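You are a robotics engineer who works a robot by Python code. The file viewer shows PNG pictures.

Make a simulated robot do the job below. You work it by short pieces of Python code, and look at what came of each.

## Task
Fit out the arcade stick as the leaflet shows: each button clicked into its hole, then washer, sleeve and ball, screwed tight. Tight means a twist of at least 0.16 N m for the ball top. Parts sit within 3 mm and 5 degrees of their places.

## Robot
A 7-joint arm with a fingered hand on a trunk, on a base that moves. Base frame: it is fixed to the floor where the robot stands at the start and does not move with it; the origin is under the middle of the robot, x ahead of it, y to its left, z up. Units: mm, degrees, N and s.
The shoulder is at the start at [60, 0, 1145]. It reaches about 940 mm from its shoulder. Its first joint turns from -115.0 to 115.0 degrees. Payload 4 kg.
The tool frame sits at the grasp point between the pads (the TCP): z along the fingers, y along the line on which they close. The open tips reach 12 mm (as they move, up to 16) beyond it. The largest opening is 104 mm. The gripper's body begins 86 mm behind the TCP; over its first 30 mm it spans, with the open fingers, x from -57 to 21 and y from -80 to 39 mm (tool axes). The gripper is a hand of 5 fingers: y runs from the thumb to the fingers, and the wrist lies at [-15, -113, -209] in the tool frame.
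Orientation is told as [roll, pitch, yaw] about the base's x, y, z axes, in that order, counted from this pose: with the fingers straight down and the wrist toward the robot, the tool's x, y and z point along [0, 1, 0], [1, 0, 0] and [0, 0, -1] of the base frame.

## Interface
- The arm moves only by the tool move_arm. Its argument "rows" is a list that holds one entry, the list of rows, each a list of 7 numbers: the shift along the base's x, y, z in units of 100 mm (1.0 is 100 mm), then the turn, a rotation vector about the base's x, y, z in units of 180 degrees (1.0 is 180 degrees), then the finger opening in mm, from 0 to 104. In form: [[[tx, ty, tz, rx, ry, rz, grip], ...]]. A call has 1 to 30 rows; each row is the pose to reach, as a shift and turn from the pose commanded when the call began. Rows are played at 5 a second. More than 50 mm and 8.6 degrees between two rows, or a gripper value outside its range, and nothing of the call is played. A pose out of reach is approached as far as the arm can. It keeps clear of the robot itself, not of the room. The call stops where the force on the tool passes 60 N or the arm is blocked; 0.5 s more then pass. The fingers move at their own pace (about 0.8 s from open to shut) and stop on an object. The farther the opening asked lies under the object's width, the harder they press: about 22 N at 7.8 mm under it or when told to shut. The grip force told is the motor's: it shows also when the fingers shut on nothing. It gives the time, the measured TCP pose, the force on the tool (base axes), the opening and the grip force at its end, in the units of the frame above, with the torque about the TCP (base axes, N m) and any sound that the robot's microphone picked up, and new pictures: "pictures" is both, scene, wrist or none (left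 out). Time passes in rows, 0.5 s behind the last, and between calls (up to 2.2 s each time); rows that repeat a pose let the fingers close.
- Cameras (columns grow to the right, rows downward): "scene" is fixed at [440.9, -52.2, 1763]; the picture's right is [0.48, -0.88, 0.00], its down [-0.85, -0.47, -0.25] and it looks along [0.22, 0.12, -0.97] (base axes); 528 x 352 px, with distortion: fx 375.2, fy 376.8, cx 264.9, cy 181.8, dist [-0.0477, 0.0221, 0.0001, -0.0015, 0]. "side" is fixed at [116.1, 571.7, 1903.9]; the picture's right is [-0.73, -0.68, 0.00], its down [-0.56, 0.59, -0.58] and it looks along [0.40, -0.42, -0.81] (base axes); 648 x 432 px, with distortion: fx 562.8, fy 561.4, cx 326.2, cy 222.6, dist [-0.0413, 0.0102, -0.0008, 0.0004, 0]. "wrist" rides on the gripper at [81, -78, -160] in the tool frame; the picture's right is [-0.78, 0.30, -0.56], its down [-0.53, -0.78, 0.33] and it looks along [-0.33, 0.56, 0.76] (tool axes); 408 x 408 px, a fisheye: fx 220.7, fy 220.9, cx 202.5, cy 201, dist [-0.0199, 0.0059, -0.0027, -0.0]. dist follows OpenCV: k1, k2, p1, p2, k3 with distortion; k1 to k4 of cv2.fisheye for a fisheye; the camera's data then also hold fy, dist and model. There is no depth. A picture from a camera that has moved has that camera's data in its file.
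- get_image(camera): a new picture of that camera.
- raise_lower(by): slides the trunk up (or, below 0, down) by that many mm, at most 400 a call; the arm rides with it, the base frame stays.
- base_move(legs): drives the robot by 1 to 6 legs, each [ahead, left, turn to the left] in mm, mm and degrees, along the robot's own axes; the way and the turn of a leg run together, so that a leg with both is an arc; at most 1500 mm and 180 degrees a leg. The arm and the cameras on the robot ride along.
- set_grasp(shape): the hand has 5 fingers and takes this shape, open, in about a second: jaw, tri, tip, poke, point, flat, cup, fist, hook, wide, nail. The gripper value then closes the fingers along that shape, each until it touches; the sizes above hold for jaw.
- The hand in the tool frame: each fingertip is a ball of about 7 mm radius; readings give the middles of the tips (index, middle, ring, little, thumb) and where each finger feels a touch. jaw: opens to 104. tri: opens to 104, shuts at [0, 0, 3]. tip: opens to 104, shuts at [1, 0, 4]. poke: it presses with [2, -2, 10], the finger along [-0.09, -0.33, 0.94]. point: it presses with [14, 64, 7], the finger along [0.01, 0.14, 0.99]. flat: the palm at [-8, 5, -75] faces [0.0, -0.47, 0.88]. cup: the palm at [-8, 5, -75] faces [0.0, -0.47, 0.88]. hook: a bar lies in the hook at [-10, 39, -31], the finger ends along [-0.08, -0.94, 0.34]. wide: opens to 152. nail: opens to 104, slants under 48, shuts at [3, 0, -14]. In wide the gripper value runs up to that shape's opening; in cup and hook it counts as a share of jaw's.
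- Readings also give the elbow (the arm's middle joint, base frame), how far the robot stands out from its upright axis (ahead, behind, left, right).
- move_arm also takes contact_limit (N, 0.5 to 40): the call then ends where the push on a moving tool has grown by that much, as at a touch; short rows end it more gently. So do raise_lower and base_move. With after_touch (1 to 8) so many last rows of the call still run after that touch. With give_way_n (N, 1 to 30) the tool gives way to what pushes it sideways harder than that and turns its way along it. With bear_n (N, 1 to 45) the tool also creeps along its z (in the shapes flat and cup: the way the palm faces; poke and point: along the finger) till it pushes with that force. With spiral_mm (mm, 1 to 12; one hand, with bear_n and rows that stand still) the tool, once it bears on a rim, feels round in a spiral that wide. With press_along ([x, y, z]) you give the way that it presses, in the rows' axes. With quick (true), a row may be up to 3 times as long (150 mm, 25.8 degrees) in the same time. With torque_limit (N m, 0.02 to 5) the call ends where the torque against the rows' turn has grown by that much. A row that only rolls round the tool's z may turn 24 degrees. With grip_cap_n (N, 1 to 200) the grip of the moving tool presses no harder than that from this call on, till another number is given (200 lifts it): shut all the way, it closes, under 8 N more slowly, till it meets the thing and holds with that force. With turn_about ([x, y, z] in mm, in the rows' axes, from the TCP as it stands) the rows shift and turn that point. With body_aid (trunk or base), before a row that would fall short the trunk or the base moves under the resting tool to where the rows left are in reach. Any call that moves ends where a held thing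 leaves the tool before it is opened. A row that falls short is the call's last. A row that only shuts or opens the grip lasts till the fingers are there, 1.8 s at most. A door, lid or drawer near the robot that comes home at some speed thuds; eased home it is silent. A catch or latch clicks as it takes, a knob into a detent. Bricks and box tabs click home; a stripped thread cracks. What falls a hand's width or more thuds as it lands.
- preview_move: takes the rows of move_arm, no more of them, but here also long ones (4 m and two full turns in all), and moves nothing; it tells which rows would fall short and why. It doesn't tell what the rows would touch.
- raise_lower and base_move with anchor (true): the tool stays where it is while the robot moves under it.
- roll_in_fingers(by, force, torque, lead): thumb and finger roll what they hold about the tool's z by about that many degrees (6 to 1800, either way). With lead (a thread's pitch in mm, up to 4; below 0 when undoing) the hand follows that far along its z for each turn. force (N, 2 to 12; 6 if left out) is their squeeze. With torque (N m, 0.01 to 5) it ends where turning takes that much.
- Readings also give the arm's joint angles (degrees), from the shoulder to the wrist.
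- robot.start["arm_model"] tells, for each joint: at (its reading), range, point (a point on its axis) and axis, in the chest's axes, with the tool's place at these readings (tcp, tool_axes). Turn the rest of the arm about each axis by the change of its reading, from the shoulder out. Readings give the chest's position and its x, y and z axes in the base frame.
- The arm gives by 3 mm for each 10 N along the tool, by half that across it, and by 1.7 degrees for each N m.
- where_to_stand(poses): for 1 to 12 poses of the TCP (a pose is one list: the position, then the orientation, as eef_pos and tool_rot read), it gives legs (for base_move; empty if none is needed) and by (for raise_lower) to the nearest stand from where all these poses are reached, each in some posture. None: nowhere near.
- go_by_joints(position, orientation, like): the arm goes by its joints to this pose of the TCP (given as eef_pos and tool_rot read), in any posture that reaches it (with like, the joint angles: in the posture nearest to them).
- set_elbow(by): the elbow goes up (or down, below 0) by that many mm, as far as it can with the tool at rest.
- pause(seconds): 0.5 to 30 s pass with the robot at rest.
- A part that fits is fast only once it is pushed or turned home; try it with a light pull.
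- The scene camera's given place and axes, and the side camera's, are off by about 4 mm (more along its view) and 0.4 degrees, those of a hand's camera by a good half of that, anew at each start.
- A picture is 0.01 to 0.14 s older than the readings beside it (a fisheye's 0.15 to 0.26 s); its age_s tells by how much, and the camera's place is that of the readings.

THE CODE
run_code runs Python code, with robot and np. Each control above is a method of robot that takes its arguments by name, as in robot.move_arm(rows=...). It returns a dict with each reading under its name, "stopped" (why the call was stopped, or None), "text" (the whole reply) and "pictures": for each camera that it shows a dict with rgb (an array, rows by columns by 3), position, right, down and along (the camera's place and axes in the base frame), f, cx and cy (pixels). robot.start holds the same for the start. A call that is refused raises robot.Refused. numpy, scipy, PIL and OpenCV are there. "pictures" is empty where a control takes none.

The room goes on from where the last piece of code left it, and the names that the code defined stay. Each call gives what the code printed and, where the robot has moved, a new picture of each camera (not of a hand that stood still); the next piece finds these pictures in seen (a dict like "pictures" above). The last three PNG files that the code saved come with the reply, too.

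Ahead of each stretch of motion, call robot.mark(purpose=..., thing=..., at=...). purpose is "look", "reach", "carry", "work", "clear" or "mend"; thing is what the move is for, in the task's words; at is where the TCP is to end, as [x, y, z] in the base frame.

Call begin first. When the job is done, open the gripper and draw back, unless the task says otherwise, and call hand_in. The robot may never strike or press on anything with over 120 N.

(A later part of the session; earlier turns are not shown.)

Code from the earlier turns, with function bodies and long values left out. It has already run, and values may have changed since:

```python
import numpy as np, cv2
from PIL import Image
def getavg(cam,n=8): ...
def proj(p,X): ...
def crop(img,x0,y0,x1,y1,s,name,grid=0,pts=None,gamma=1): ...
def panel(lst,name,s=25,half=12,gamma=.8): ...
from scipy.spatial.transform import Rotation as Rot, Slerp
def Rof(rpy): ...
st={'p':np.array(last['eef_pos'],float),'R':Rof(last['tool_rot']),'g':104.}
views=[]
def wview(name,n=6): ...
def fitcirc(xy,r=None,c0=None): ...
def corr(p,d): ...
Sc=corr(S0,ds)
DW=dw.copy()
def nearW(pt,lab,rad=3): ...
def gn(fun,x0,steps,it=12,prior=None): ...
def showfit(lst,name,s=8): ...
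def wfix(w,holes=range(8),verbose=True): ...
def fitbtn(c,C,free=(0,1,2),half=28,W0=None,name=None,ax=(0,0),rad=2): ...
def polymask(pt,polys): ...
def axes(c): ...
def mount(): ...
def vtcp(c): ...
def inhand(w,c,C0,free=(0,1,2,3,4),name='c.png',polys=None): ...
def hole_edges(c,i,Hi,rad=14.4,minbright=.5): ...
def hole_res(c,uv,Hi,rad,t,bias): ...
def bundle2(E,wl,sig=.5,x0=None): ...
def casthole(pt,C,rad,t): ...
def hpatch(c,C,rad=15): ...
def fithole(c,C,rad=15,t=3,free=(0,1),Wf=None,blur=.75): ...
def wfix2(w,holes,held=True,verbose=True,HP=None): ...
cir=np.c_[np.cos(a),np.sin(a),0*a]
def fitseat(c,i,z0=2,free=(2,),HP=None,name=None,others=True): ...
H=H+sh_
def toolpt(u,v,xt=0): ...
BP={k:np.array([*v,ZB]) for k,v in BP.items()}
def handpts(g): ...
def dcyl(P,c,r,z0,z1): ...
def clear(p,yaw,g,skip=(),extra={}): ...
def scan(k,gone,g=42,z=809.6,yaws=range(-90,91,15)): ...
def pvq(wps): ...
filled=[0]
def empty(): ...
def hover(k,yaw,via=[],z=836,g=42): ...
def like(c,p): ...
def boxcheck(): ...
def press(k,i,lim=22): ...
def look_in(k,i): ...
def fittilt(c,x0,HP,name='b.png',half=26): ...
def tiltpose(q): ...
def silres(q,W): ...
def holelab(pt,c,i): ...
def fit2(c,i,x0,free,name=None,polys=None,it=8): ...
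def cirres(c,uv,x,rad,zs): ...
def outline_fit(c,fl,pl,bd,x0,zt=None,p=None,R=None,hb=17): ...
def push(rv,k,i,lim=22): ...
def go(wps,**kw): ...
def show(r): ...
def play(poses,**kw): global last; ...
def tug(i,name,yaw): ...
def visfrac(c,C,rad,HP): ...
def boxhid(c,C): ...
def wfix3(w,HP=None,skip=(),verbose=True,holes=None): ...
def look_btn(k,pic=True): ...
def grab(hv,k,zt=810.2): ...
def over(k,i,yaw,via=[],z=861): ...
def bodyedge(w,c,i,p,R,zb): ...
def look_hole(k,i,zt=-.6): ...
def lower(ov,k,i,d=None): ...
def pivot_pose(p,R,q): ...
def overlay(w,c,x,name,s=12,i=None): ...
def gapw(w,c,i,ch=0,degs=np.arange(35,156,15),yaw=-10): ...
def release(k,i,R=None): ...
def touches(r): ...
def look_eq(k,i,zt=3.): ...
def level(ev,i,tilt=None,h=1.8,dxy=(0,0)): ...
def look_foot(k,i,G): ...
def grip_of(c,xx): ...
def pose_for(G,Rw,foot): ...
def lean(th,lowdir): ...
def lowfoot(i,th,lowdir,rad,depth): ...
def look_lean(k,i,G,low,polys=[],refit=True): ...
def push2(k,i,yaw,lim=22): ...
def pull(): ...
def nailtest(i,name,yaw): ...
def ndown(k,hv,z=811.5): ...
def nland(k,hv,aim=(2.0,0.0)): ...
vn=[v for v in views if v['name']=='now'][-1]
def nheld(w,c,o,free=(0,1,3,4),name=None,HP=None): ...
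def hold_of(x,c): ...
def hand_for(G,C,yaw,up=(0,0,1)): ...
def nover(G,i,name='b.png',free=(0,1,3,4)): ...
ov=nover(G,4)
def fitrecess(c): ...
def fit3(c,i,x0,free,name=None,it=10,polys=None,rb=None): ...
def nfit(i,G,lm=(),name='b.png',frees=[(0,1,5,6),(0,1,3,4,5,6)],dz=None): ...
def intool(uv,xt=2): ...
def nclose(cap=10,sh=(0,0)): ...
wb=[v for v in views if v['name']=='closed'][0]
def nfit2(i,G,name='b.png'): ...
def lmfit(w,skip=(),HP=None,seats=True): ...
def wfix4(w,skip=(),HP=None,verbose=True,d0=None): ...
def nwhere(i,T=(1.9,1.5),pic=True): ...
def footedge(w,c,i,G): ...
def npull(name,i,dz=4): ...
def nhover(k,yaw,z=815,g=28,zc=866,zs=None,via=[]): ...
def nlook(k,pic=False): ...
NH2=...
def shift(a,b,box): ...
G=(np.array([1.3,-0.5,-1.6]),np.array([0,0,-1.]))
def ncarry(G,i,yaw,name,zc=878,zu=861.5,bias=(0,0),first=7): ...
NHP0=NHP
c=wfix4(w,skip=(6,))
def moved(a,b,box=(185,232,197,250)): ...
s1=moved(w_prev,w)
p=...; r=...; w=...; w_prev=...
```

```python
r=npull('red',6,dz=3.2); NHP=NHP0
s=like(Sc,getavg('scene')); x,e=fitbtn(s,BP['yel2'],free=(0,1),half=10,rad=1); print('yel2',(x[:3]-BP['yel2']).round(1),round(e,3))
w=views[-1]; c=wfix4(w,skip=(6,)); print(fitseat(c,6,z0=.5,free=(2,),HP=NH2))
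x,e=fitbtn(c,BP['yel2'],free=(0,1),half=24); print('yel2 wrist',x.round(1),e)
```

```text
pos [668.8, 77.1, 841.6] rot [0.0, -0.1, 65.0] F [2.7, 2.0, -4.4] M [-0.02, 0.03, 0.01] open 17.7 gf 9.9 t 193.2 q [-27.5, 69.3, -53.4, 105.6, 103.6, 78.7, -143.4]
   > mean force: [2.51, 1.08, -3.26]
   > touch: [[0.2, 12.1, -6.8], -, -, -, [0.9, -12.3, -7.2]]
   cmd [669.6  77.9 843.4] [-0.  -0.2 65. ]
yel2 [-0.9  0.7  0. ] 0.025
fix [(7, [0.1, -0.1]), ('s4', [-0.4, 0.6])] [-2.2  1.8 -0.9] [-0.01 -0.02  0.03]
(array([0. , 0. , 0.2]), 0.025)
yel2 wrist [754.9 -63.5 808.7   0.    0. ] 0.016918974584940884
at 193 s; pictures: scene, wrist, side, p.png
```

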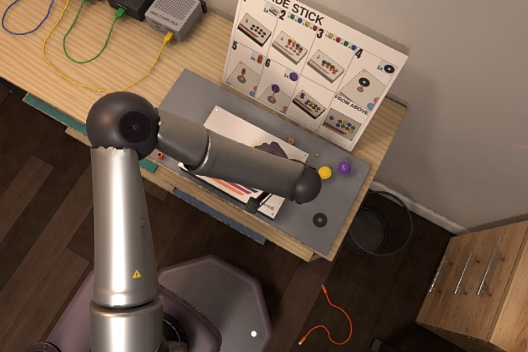

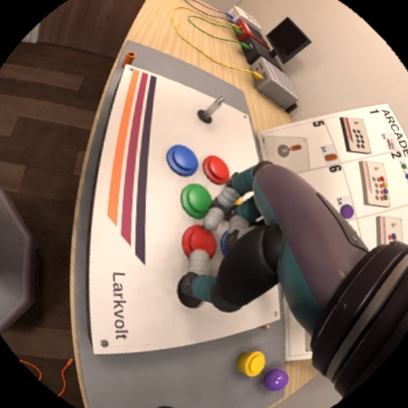

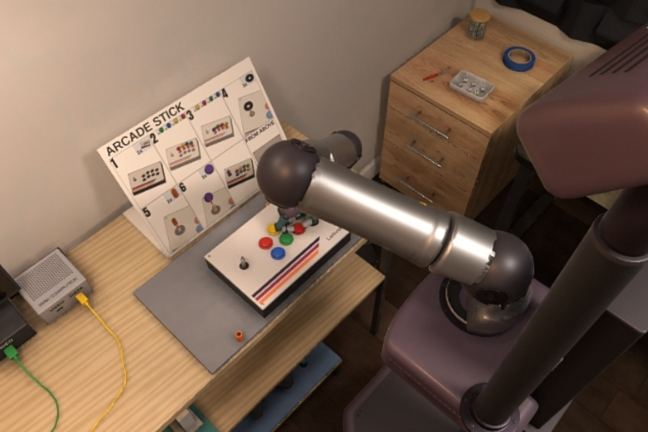

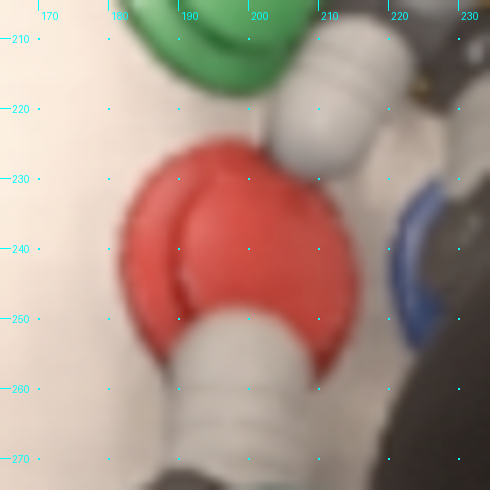

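```python
filled.append(6)
k='yel2'; robot.mark(purpose='reach',thing='yellow button',at=[755,-66,806])
p=st['p']; R=Rof([0,0,45]); t=BP[k]-1.7*R[:,0]-.6*R[:,1]-[.5,2.6,0]
wps=[([p[0],p[1],866],None,28),([t[0],t[1],866],R,28),([t[0],t[1],830],None,28)]
if pvq(wps):
    r=go(wps,smooth=.55,pre=[28])
    if not r['stopped']: r=go([([t[0],t[1],813.5],None,28)],step=6,ease=False,contact_limit=2.5)
hv=nlook('yel2',True)
```

```text
preview: every row is in reach
pos [754.6, -69.4, 829.4] rot [-0.2, -0.1, 44.9] F [-0.1, 0.3, 0.5] M [0.01, 0.02, -0.01] open 28.9 gf 0.0 t 197.0 q [-8.3, 76.6, -54.8, 85.7, 106.3, 75.9, -126.8]
   cmd [754.7 -67.  830. ] [ 0.  0. 45.]
pos [756.1, -68.3, 813.1] rot [-0.2, -0.1, 44.9] F [0.3, 0.5, 0.3] M [0.0, -0.02, 0.01] open 28.9 gf 0.1 t 198.3 q [-7.4, 78.3, -53.3, 84.6, 107.3, 74.8, -127.8]
   cmd [754.7 -67.  813.5] [ 0.  0. 45.]
fix [('s0', [0.4, 0.7]), ('s2', [-0.1, 0.3]), ('s3', [0.2, 0.4]), ('s1', [0.2, 0.1]), ('s4', [0.2, 0.3]), ('s5', [-0.4, 0.6]), ('s6', [-0.0, -0.0])] [ 0.  -1.8 -0.2] [-0.02  0.   -0.01]
btn [753.  -66.9 808.7] 0.026 plan [754.4 -62.8 808.7] vtcp [753.8 -70.7 812.5] [-0.16  0.04 44.91] raw [753.8 -68.9 812.7] eef [756.1 -68.3 813.1] cmd [754.7 -67.  813.5]
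btn in tool [3.3  2.17 3.75]
at 198 s; pictures: scene, wrist, side, b.png, w.png
```

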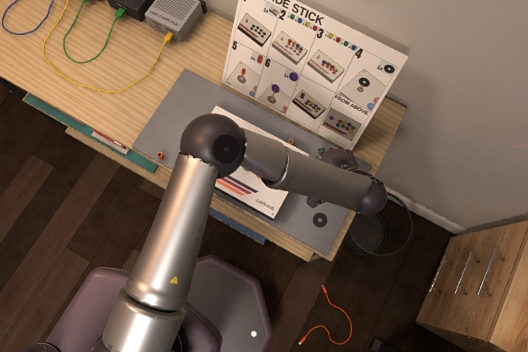

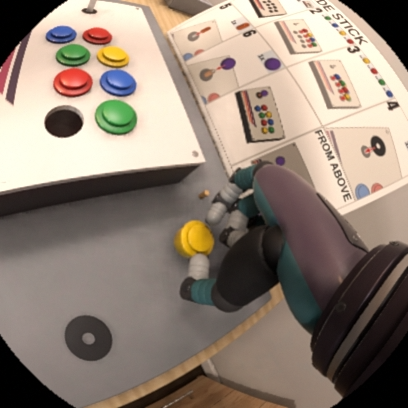

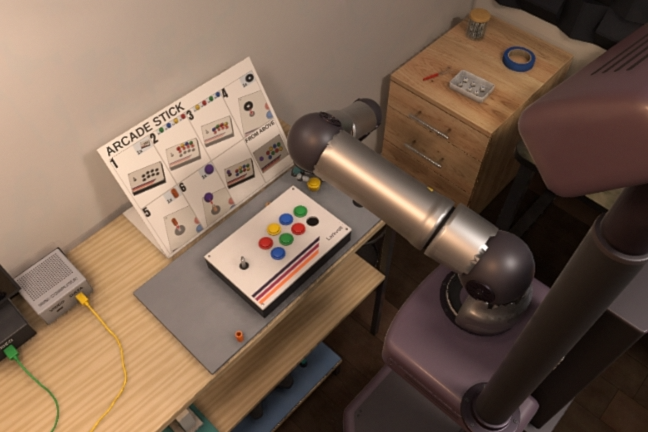

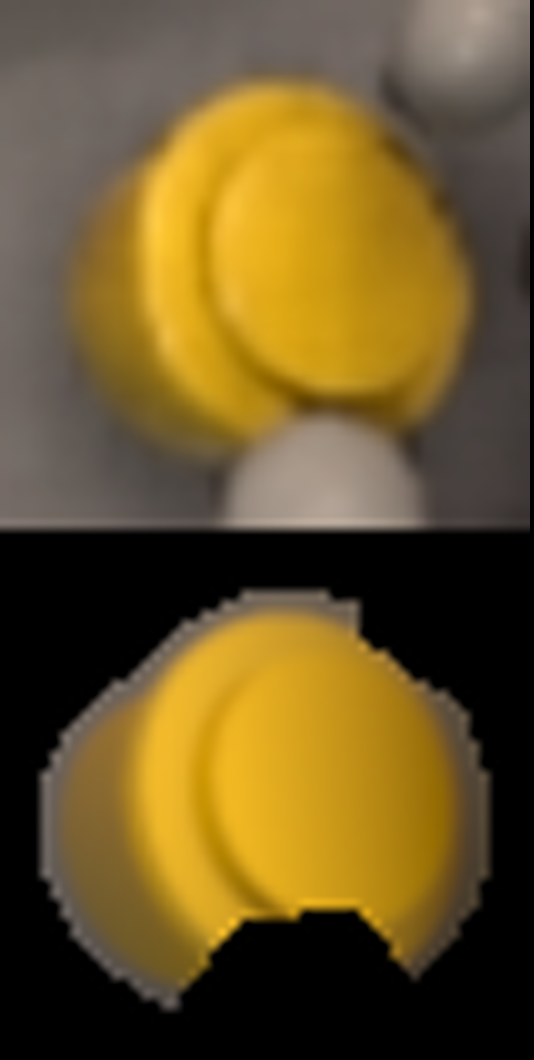

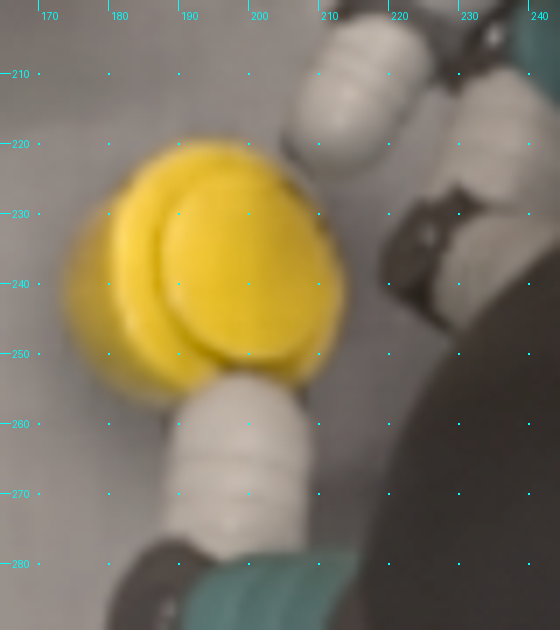

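```python
p=st['p']; r=go([(p+[-.2,2.2,-2],None,None),(p+[-.2,2.2,-11],None,None)],step=2.5,ease=False,smooth=0,contact_limit=2.0)
hv=nlook('yel2')
```

```text
pos [754.3, -65.4, 806.2] rot [-0.2, -0.2, 44.9] F [0.3, -0.3, 1.5] M [0.02, 0.0, 0.01] open 28.1 gf 0.1 t 199.8 q [-7.5, 78.7, -52.6, 84.5, 107.7, 74.1, -128.1]
   > touch: [[6.2, 16.1, -7.3], -, -, -, -]
   > stopped in row 5: the force on the tool changed by as much as was asked; the commanded pose now lies on the row's line, as far along as the tool got
   cmd [754.3 -65.4 806.2] [-0.2 -0.2 44.9]
fix [(7, [-0.0, -0.1]), ('s0', [-0.1, -0.6]), ('s2', [0.1, -0.3]), ('s3', [0.1, -0.3]), ('s1', [0.1, -0.3]), ('s5', [-0.0, -0.5]), ('s6', [-0.0, -0.4])] [1.  1.3 0.3] [0.05 0.   0.01]
btn [754.5 -63.  808.7] 0.024 plan [754.4 -62.8 808.7] vtcp [754.3 -63.8 806.6] [-0.13 -0.06 44.92] raw [753.3 -65.2 806.2] eef [754.3 -65.4 806.2] cmd [754.3 -65.4 806.2]
btn in tool [ 0.38  0.66 -2.11]
at 200 s; pictures: scene, wrist, side, w.png
```

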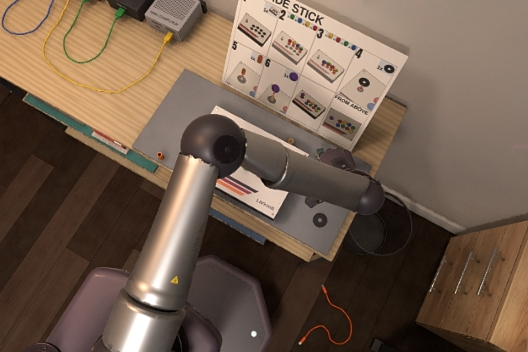

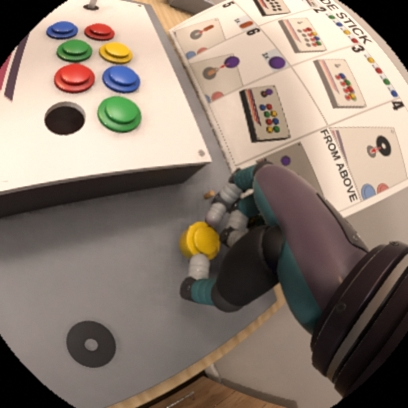

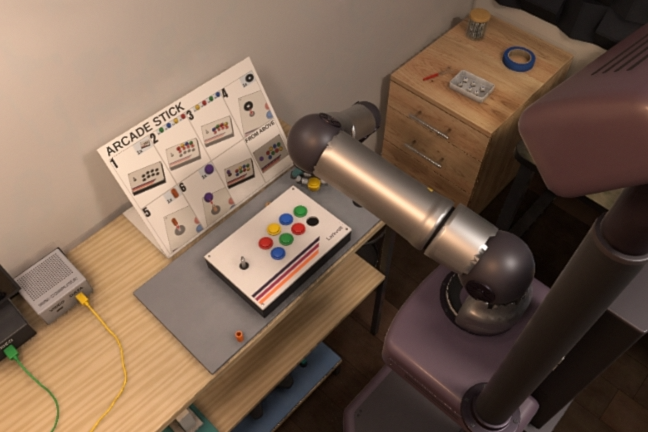

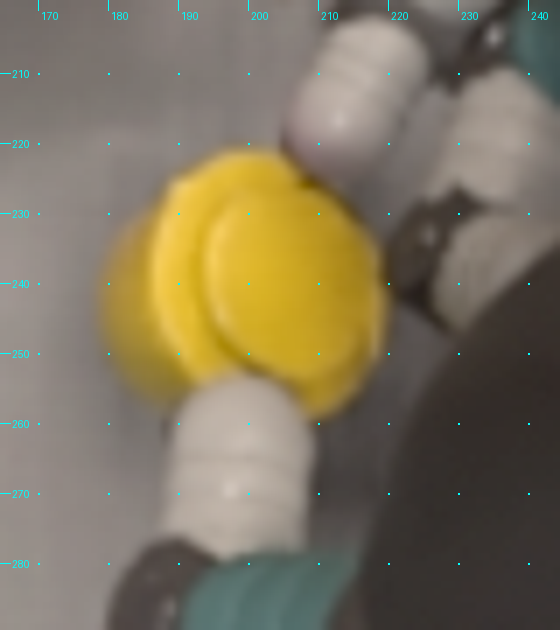

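```python
w=nclose(sh=(-0.5,-0.1)); c=wfix4(w,skip=('yel2',)); nheld(w,c,np.array([1.5,.5,-2.9]),free=(0,1))
panel([(wb,203,240),(w,203,240)],'p.png',s=9,half=36,gamma=.7)
```

```text
pos [754.6, -65.6, 806.5] rot [-0.2, -0.1, 44.9] F [1.0, 0.5, 2.8] M [0.0, 0.01, -0.03] open 19.1 gf 9.9 t 201.8 q [-7.5, 78.7, -52.6, 84.5, 107.6, 74.1, -128.1]
   > mean force: [0.9, 0.71, 2.81]
   > touch: [[0.4, 12.2, -8.4], -, -, -, [0.4, -12.0, -8.4]]
[3.4, 17.0, -14.0] [3.5, -18.5, -14.5]
fix [(7, [-0.0, -0.0]), ('s0', [-0.0, -0.5]), ('s2', [0.1, -0.3]), ('s3', [0.1, -0.2]), ('s1', [0.0, -0.0]), ('s5', [-0.0, -0.4]), ('s6', [-0.0, -0.4])] [1.  1.4 0.2] [0.03 0.   0.01]
held [753.7 -64.3 809.5  -0.1  -0.1] 0.0282 in tool [ 0.34 -0.99 -2.9 ] vtcp [754.6 -63.9 806.7]
at 202 s; pictures: scene, wrist, side, w.png, p.png
```

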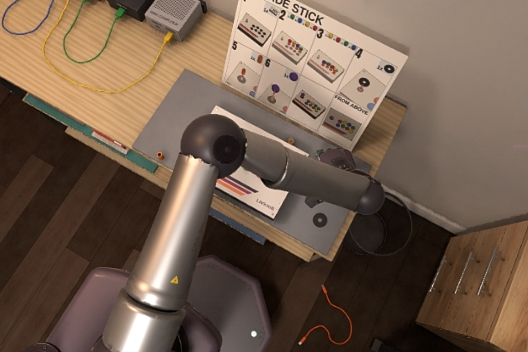

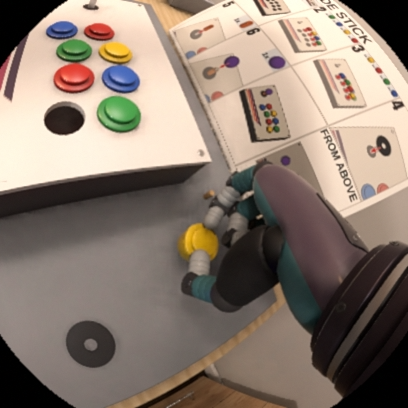

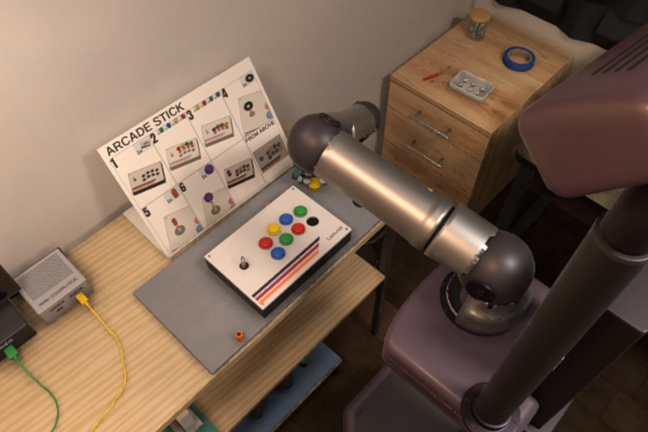

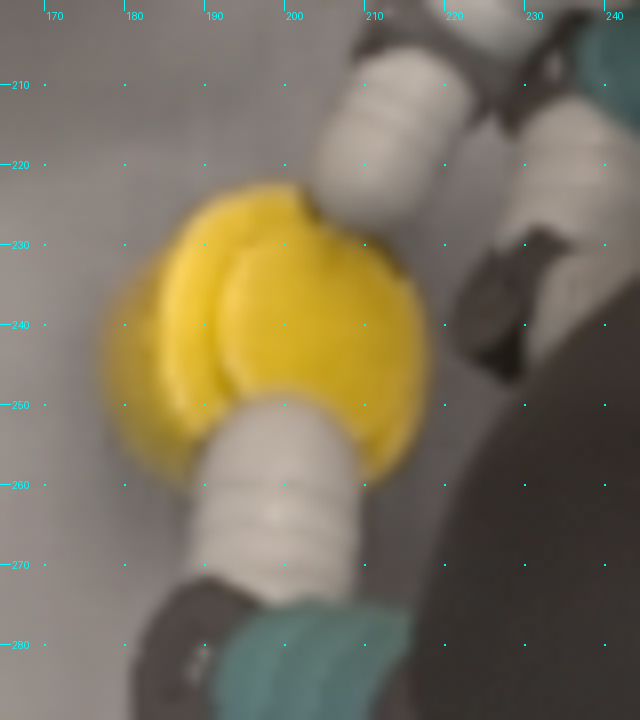

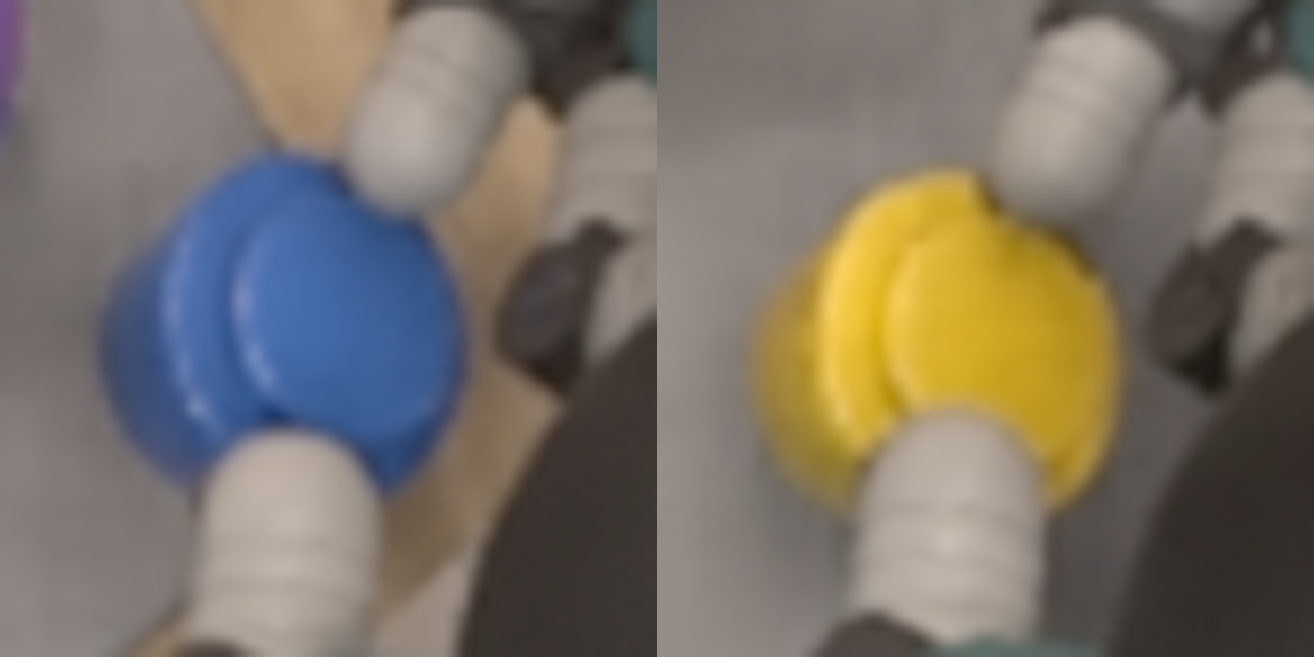

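```python
G=(np.array([1.3,-1.4,-1.8]),np.array([0,0,-1.])); NHP=NH2
r=ncarry(G,7,45,'yellow',bias=(-.3,2.3),first=6,zu=862.5,zc=877); BP.pop('yel2')
w=wview('nf'); c=wfix4(w,skip=(7,)); print(vtcp(c)[0].round(1),vtcp(corr(w,DW))[0].round(1),st['p'].round(1)); 
p,R=vtcp(c); x0=np.r_[p+R@G[0],0,0]
for fr in [(0,1,5,6),(0,1,3,4,5,6)]:
    x,e=fit3(c,7,x0,fr,name='b.png'); a=Rot.from_rotvec(np.radians([x[3],x[4],0])).apply([0,0,1])
    Hh=H[7]+[x[5],x[6],0]; print(round(e,4),'rel',(x[:3]-Hh).round(1),'tilt',x[3:5].round(1),'hole shift',x[5:].round(1),'foot',(x[:3]-16.8*a-Hh).round(1),'in tool',(R.T@(x[:3]-p)).round(1))
crop(w['rgb'],165,215,225,270,14,'a.png',10,pts=proj(c,H[7]+15.05*cir[::2]))
```

```text
[812, 826, 853, 872, 874, 875, 876, 876, 872, 861] [755, 755, 755, 749, 731, 713, 695, 677, 662, 660]
preview: every row is in reach
pos [659.1, 38.5, 860.6] rot [0.2, 0.3, 45.4] F [-0.4, -0.4, 0.6] M [-0.03, 0.01, -0.01] open 18.6 gf 10.1 t 204.3 q [-25.9, 64.6, -54.3, 113.3, 109.1, 72.4, -135.7]
   > touch: [[-0.3, 12.3, -9.3], -, -, -, [0.4, -11.7, -7.9]]
fix [('s0', [-0.1, -0.0]), ('s1', [-0.1, -0.2]), ('s4', [-0.0, -0.0]), ('s5', [-0.1, -0.2]), ('s6', [-0.0, -0.2])] [0.6 1.6 0. ] [0.01 0.   0.  ]
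[660.1  40.6 860. ] [659.5  39.  860. ] [660.3  37.8 860.7]
0.0417 rel [ 0.5 -0.  21.2] tilt [0. 0.] hole shift [ 0.2 -0.5] foot [ 0.5 -0.   4.4] in tool [ 0.2 -1.7 -1.8]
0.0396 rel [ 0.2  0.6 21.2] tilt [-2.9 -2.2] hole shift [ 0.2 -0.5] foot [ 0.8 -0.3  4.5] in tool [ 0.9 -1.5 -1.8]
at 204 s; pictures: scene, wrist, side, b.png, a.png
```

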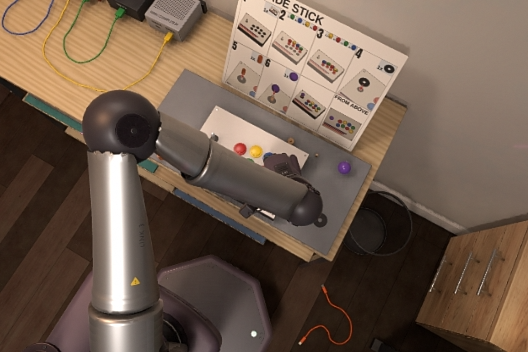

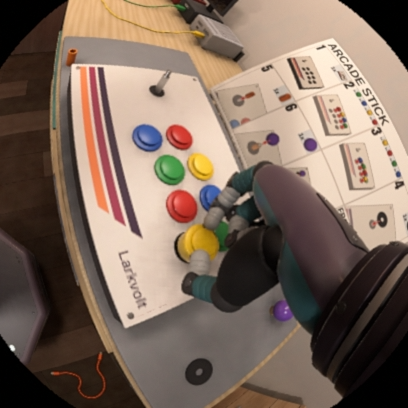

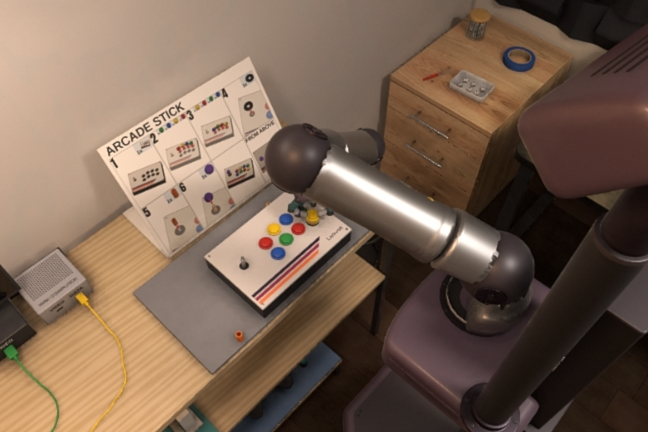

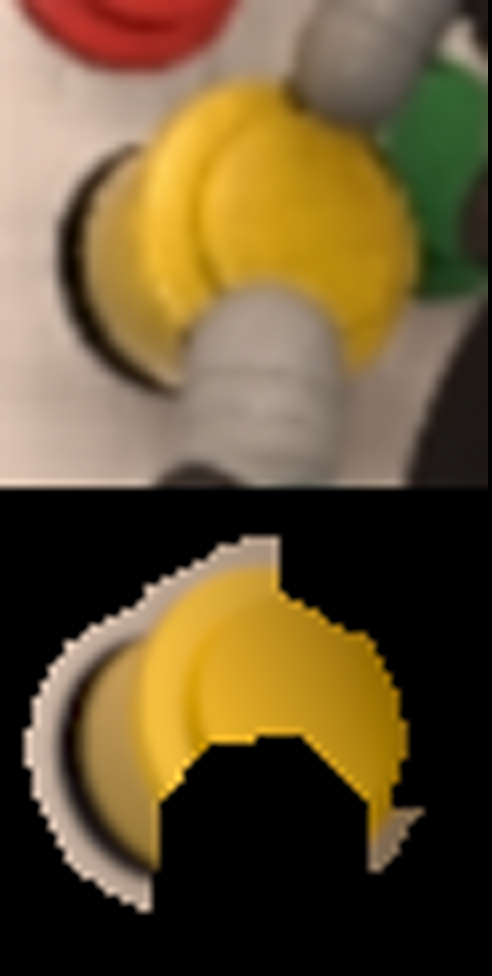

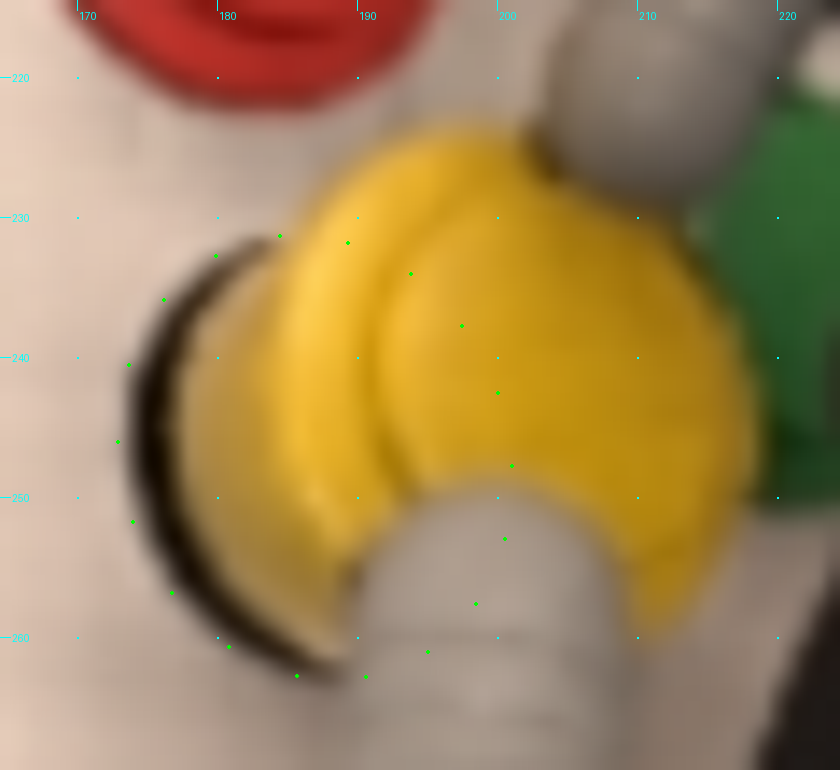

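```python
p=st['p']; r=go([(p+[-.5,.2,-3.8],None,None)],n=2,ease=False,contact_limit=2)
w_prev=w; w=wview('nf'); c=wfix4(w,skip=(7,)); print(vtcp(c)[0].round(1),vtcp(corr(w,DW))[0].round(1),st['p'].round(1),'moved',moved(w_prev,w)); footedge(w,c,7,G)
panel([(w_prev,197,243),(w,197,243)],'b.png',s=12,half=27,gamma=.7)
```

```text
pos [658.5, 37.5, 856.1] rot [0.2, 0.3, 45.3] F [-0.1, 1.2, 0.8] M [-0.03, 0.03, 0.02] open 18.6 gf 9.6 t 205.0 q [-25.7, 65.0, -53.9, 113.2, 109.5, 72.3, -136.0]
   > touch: [[-1.0, 11.5, -9.3], -, -, -, [0.5, -12.0, -8.4]]
   cmd [659.8  38.  856.9] [ 0.  0. 45.]
fix [('s0', [-0.1, -0.2]), ('s1', [-0.1, -0.1]), ('s4', [0.0, -0.0]), ('s5', [-0.0, -0.1]), ('s6', [0.0, -0.1])] [-0.8  1.6  0. ] [ 0.01 -0.    0.  ]
[659.6  41.  856. ] [660.4  39.4 856. ] [659.8  38.  856.9] moved [0.06 0.04]
0.048 rel [-0.7  0.6 17.2] tilt [0.  0.4] foot [-0.8  0.6  0.4] in tool [ 1.3 -1.8 -1.8] foot in tool [ 1.3 -1.8 15. ]
0.0463 rel [ 0.1  0.4 17.2] tilt [-7.  -1.3] foot [ 0.5 -1.6  0.5] in tool [ 0.7 -1.3 -1.8] foot in tool [-1.1 -2.4 14.9]
at 205 s; pictures: scene, wrist, side, b.png
```

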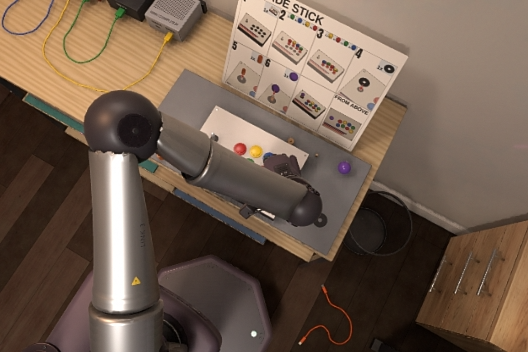

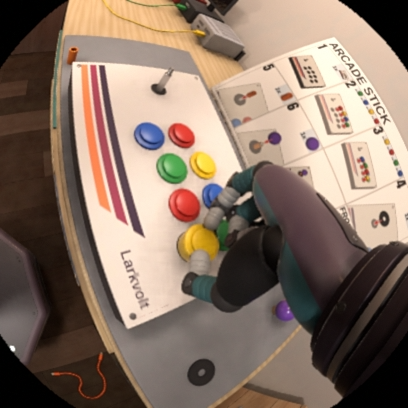

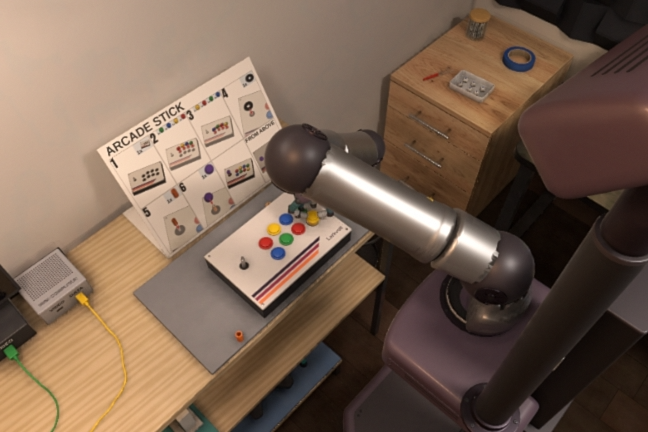

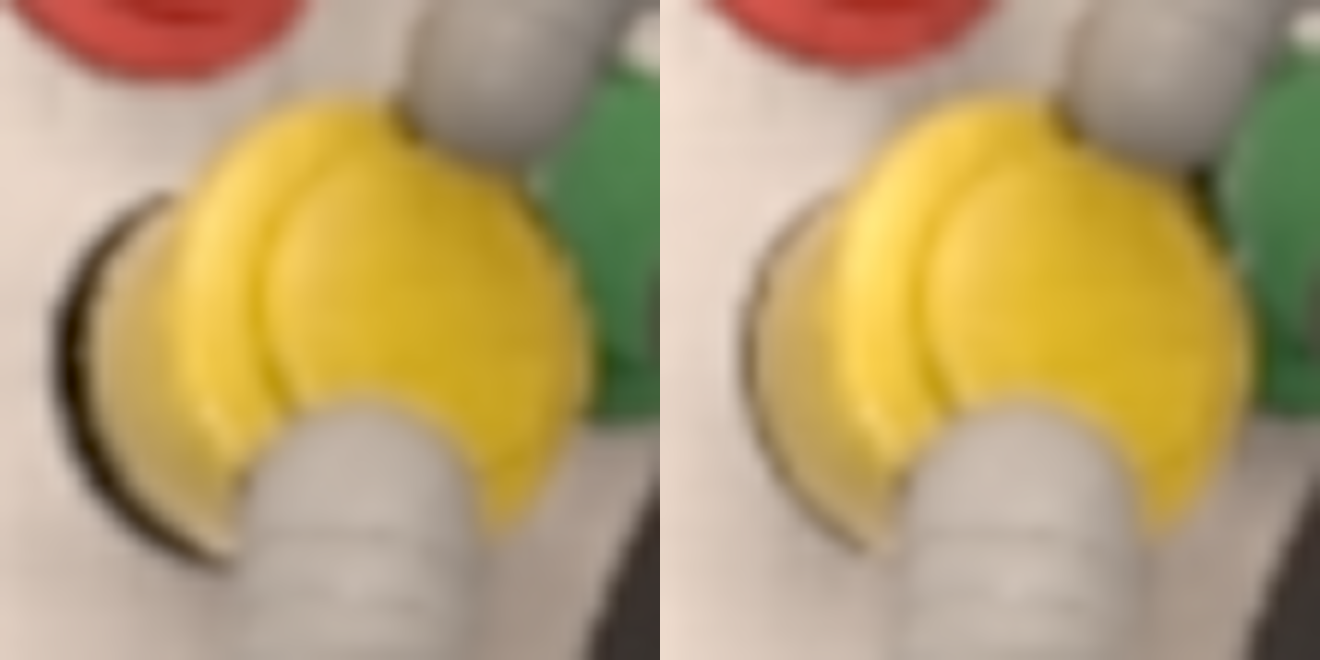

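```python
robot.mark(purpose='work',thing='yellow button',at=[660,39,838])
p=st['p']; r=go([(p+[.1,0,-3.6],None,None)],n=3,ease=False,smooth=0,contact_limit=2)
w_prev=w; w=wview('in'); s1=moved(w_prev,w); print('shift',s1, vtcp(wfix4(w,skip=(7,)))[0].round(1))
panel([(w_prev,197,243),(w,197,243)],'b.png',s=12,half=27,gamma=.7)
if not r['stopped'] and np.abs(s1).max()<.3:
    p=st['p']; r=go([(p+[0,0,-18],None,None)],step=3,ease=False,contact_limit=8)
    w_prev=w; w=wview('in'); panel([(w_prev,197,242),(w,197,242)],'a.png',s=10,half=30,gamma=.7); print(vtcp(wfix4(w,skip=(7,)))[0].round(1))
    if 'snap' in r['text']:
        r=npull('yellow',7,dz=2.6+(0 if r['stopped'] else max(0,r['contact_force'][2])*.4))
```

```text
pos [660.4, 37.7, 852.8] rot [0.2, 0.3, 45.3] F [0.8, -0.8, -0.2] M [0.02, 0.02, 0.02] open 18.6 gf 9.8 t 205.9 q [-25.8, 65.9, -54.0, 113.0, 110.2, 72.8, -136.1]
   > touch: [[-1.7, 12.8, -9.2], -, -, -, [-0.4, -12.3, -8.0]]
   cmd [659.9  38.  853.3] [ 0.  0. 45.]
fix [('s0', [-0.1, -0.2]), ('s1', [-0.0, -0.0]), ('s4', [-0.1, -0.0]), ('s5', [-0.0, -0.3]), ('s6', [-0.0, -0.2])] [-0.1  1.7  0. ] [ 0.01 -0.    0.  ]
shift [0.14 0.15] [659.5  40.4 853.5]
pos [660.0, 37.7, 838.9] rot [0.3, 0.3, 45.4] F [3.5, 0.9, -0.1] M [0.04, 0.04, -0.03] open 18.7 gf 9.9 t 207.9 q [-24.8, 67.4, -52.3, 112.3, 111.8, 72.2, -137.5]
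   > touch: [[-0.2, 12.4, -7.8], -, -, -, [0.0, -11.9, -9.5]]
   > heard: snap
   > stopped in row 6: the force on the tool changed by as much as was asked; the commanded pose now lies on the row's line, as far along as the tool got
   cmd [660.   37.7 838.9] [ 0.3  0.3 45.4]
fix [('s0', [-0.1, -0.1]), ('s1', [-0.1, -0.0]), ('s4', [0.0, 0.0]), ('s5', [0.0, -0.1])] [0.1 1.1 0.1] [0.01 0.   0.  ]
[660.4  40.7 838.2]
pos [660.4, 38.5, 839.3] rot [0.3, 0.4, 45.3] F [1.4, 0.0, -4.7] M [0.02, 0.05, -0.02] open 17.8 gf 9.5 t 209.0 q [-24.9, 67.3, -52.4, 112.3, 111.6, 72.1, -137.2]
   > mean force: [1.14, 0.66, -4.9]
   > touch: [[-1.3, 11.9, -8.2], -, -, -, [-1.1, -13.1, -8.0]]
   cmd [660.7  37.9 841.5] [ 0.3  0.3 45.4]
at 209 s; pictures: scene, wrist, side, b.png, a.png, p.png
```

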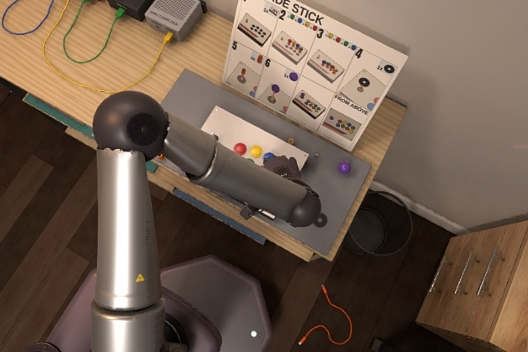

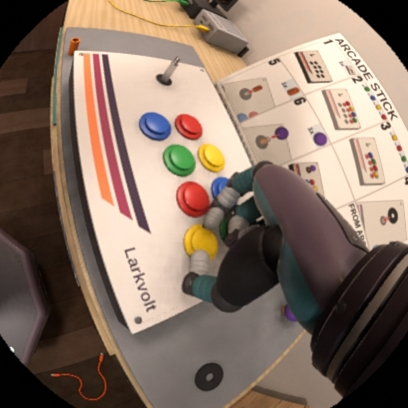

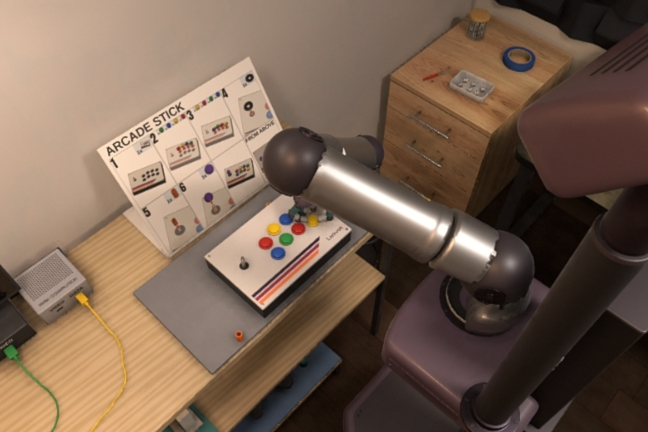

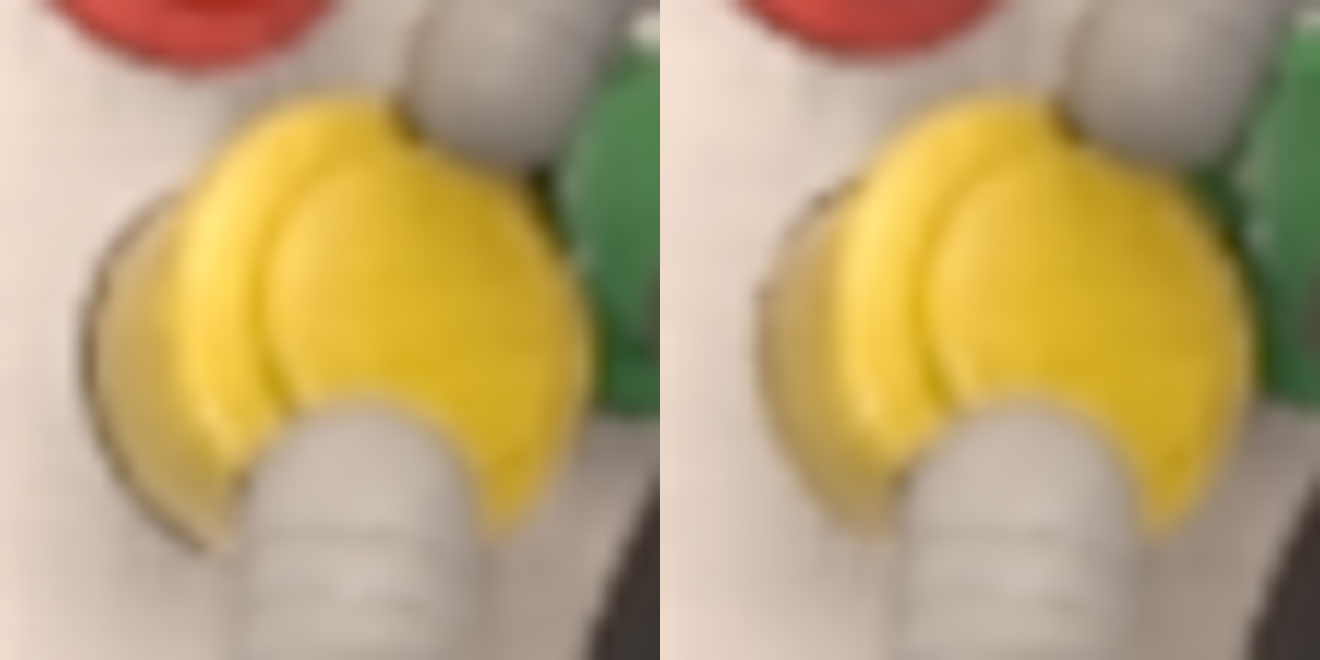

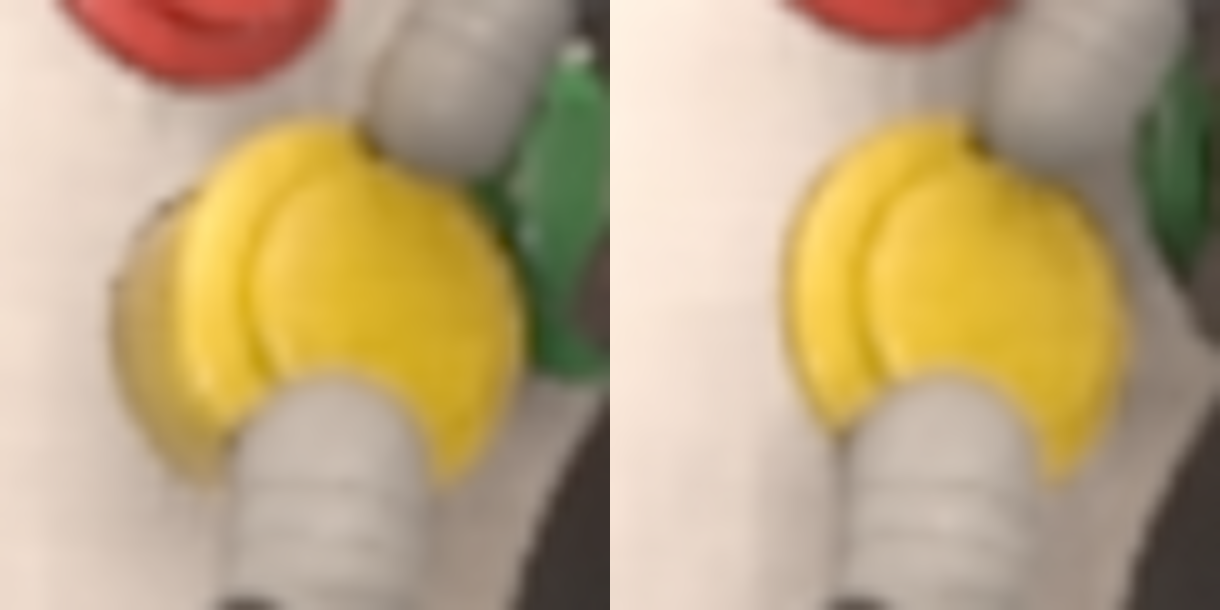

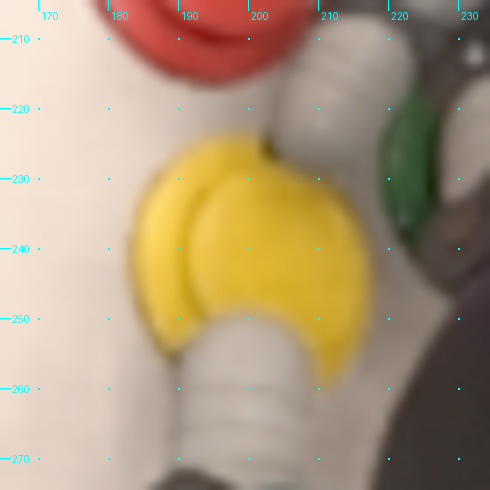

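```python
filled.append(7)
vy=[v for v in views if v['name']=='closed'][-1]; filled.remove(7); cy_=wfix4(vy); filled.append(7)
u,v_=proj(cy_,[639.3,-108.9,793.4]); crop(vy['rgb'],int(u)-35,int(v_)-35,int(u)+35,int(v_)+35,10,'a.png',10,gamma=.7)
def edgepts(c,C,r0,span=4,n=48,sign=1):
    from scipy.ndimage import map_coordinates
    L=(c['rgbf'].mean(2)/255)**2.2; out=[]
    for a in np.arange(n)*2*np.pi/n:
        rs=np.linspace(r0-span,r0+span,81); P=C+np.c_[rs*np.cos(a),rs*np.sin(a),0*rs]; uv=proj(c,P)
        pr=map_coordinates(L,[uv[:,1],uv[:,0]],order=3); lo,hi=pr[:8].mean(),pr[-8:].mean()
        f=np.clip((pr-lo)/(hi-lo),0,1); rr=rs[-1]-np.trapezoid(f,rs)
        out.append([C[0]+rr*np.cos(a),C[1]+rr*np.sin(a),abs(hi-lo)])
    return np.array(out)
C=np.array([639.3,-108.9,793.4])
for it in range(3):
    E=edgepts(cy_,C,19,3); cc,rr,e=fitcirc(E[:,:2]); C[:2]=cc
print('outer',cc,rr,e)
E=edgepts(cy_,C,5.3,2.5); print('inner',fitcirc(E[:,:2]))
sh=[v for v in views if v['name'] in('over','pull','in','nf','lift','now')]
lst=[]
for v in [ov[0],[v for v in views if v['name']=='now'][-1],[v for v in views if v['name']=='pull'][-4],views[-1]]:
    cv=corr(v,DW); uv=proj(cv,[683.7,230.5,860]); lst.append((v,*uv))
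panel(lst,'p.png',s=6,half=28,gamma=.9)
```

```text
fix [(7, [-0.0, -0.0]), ('s0', [-0.0, -0.5]), ('s2', [0.1, -0.3]), ('s3', [0.1, -0.2]), ('s1', [0.0, -0.0]), ('s5', [-0.0, -0.4]), ('s6', [-0.0, -0.4])] [1.  1.4 0.2] [0.03 0.   0.01]
outer [ 639.68621422 -110.39001503] 19.240917195975026 0.06355977503869426
inner (array([ 639.79878588, -110.22051243]), 4.736753934201548, 0.07765478035622264)
at 209 s; pictures: a.png, p.png
```

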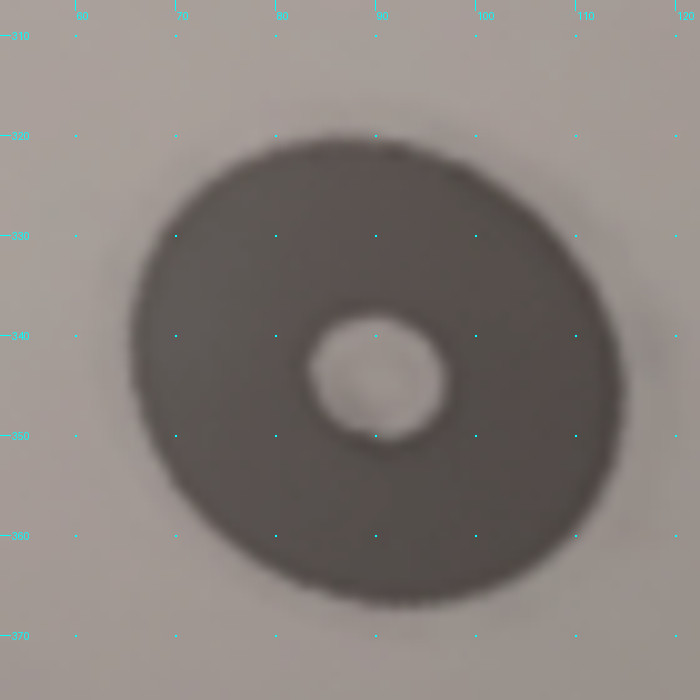

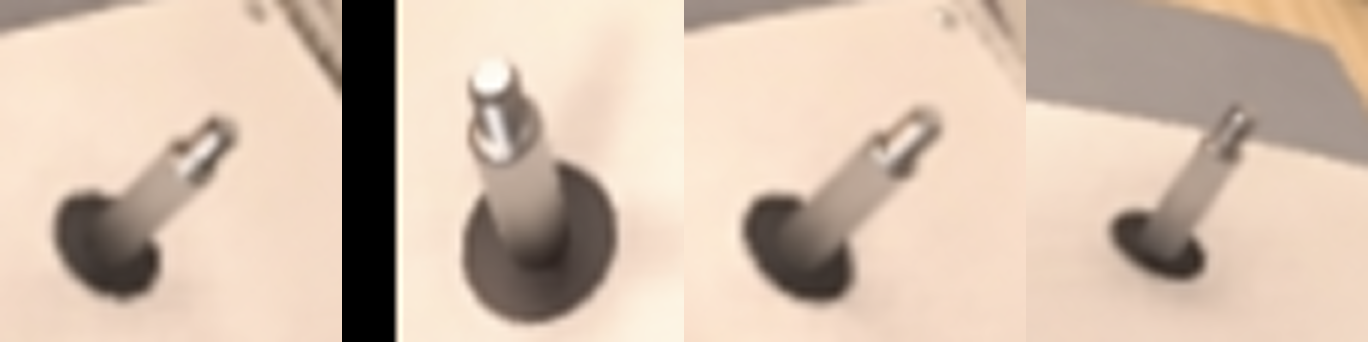

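```python
def fixwith(v,fl,skip=()):
    global filled
    old=filled; filled=list(fl)
    try: return wfix4(v,skip=skip,verbose=False)
    finally: filled=old
nf=[v for v in views if v['name']=='nf']
print([(i,np.round(v['rpy']).tolist()) for i,v in enumerate(nf)])
vs=[(ov[0],fixwith(ov[0],[0,1,2,3],(4,))),(vn,fixwith(vn,[0,1,2,3],(2,))),(nf[1],fixwith(nf[1],[0,1,2,3,4],(5,))),(nf[-1],fixwith(nf[-1],range(7),(7,))),(nf[-3],fixwith(nf[-3],range(6),(6,)))]
SH=np.array([683.7,230.5,840.6])
ims=[]
for v,cv in vs:
    uv=proj(cv,SH+[0,0,20]); x0,y0=int(uv[0])-24,int(uv[1])-28
    P=np.vstack([proj(cv,SH+11*cir[::3]),proj(cv,SH+[0,0,29]+4.5*cir[::4]),proj(cv,SH+[0,0,38]+3*cir[::6])])
    crop(v['rgb'],max(x0,0),y0,max(x0,0)+48,y0+56,8,'t.png',10,pts=P); ims.append(np.array(Image.open('t.png')))
    x,e=fithole(cv,SH,11,0.3,free=(0,1,3)); print((x[:2]-SH[:2]).round(1),x[3].round(2),round(e,3))
Image.fromarray(np.hstack(ims[:3])).save('a.png'); Image.fromarray(np.hstack(ims[3:])).save('b.png')
```

```text
[(0, [-1.0, -6.0, 30.0]), (1, [-1.0, -6.0, 80.0]), (2, [-1.0, -6.0, 80.0]), (3, [-1.0, -6.0, 80.0]), (4, [-1.0, -6.0, 80.0]), (5, [-1.0, -6.0, 80.0]), (6, [0.0, 0.0, 65.0]), (7, [0.0, -0.0, 65.0]), (8, [0.0, 0.0, 45.0]), (9, [0.0, 0.0, 45.0])]
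[-0.4 -1.3] 11.0 0.049
[ 0.3 -0.7] 11.01 0.078
[-0.2  0.3] 11.11 0.046
[ 0.5 -0.4] 11.03 0.047
[ 0.3 -0.3] 11.07 0.047
at 209 s; pictures: t.png, a.png, b.png
```

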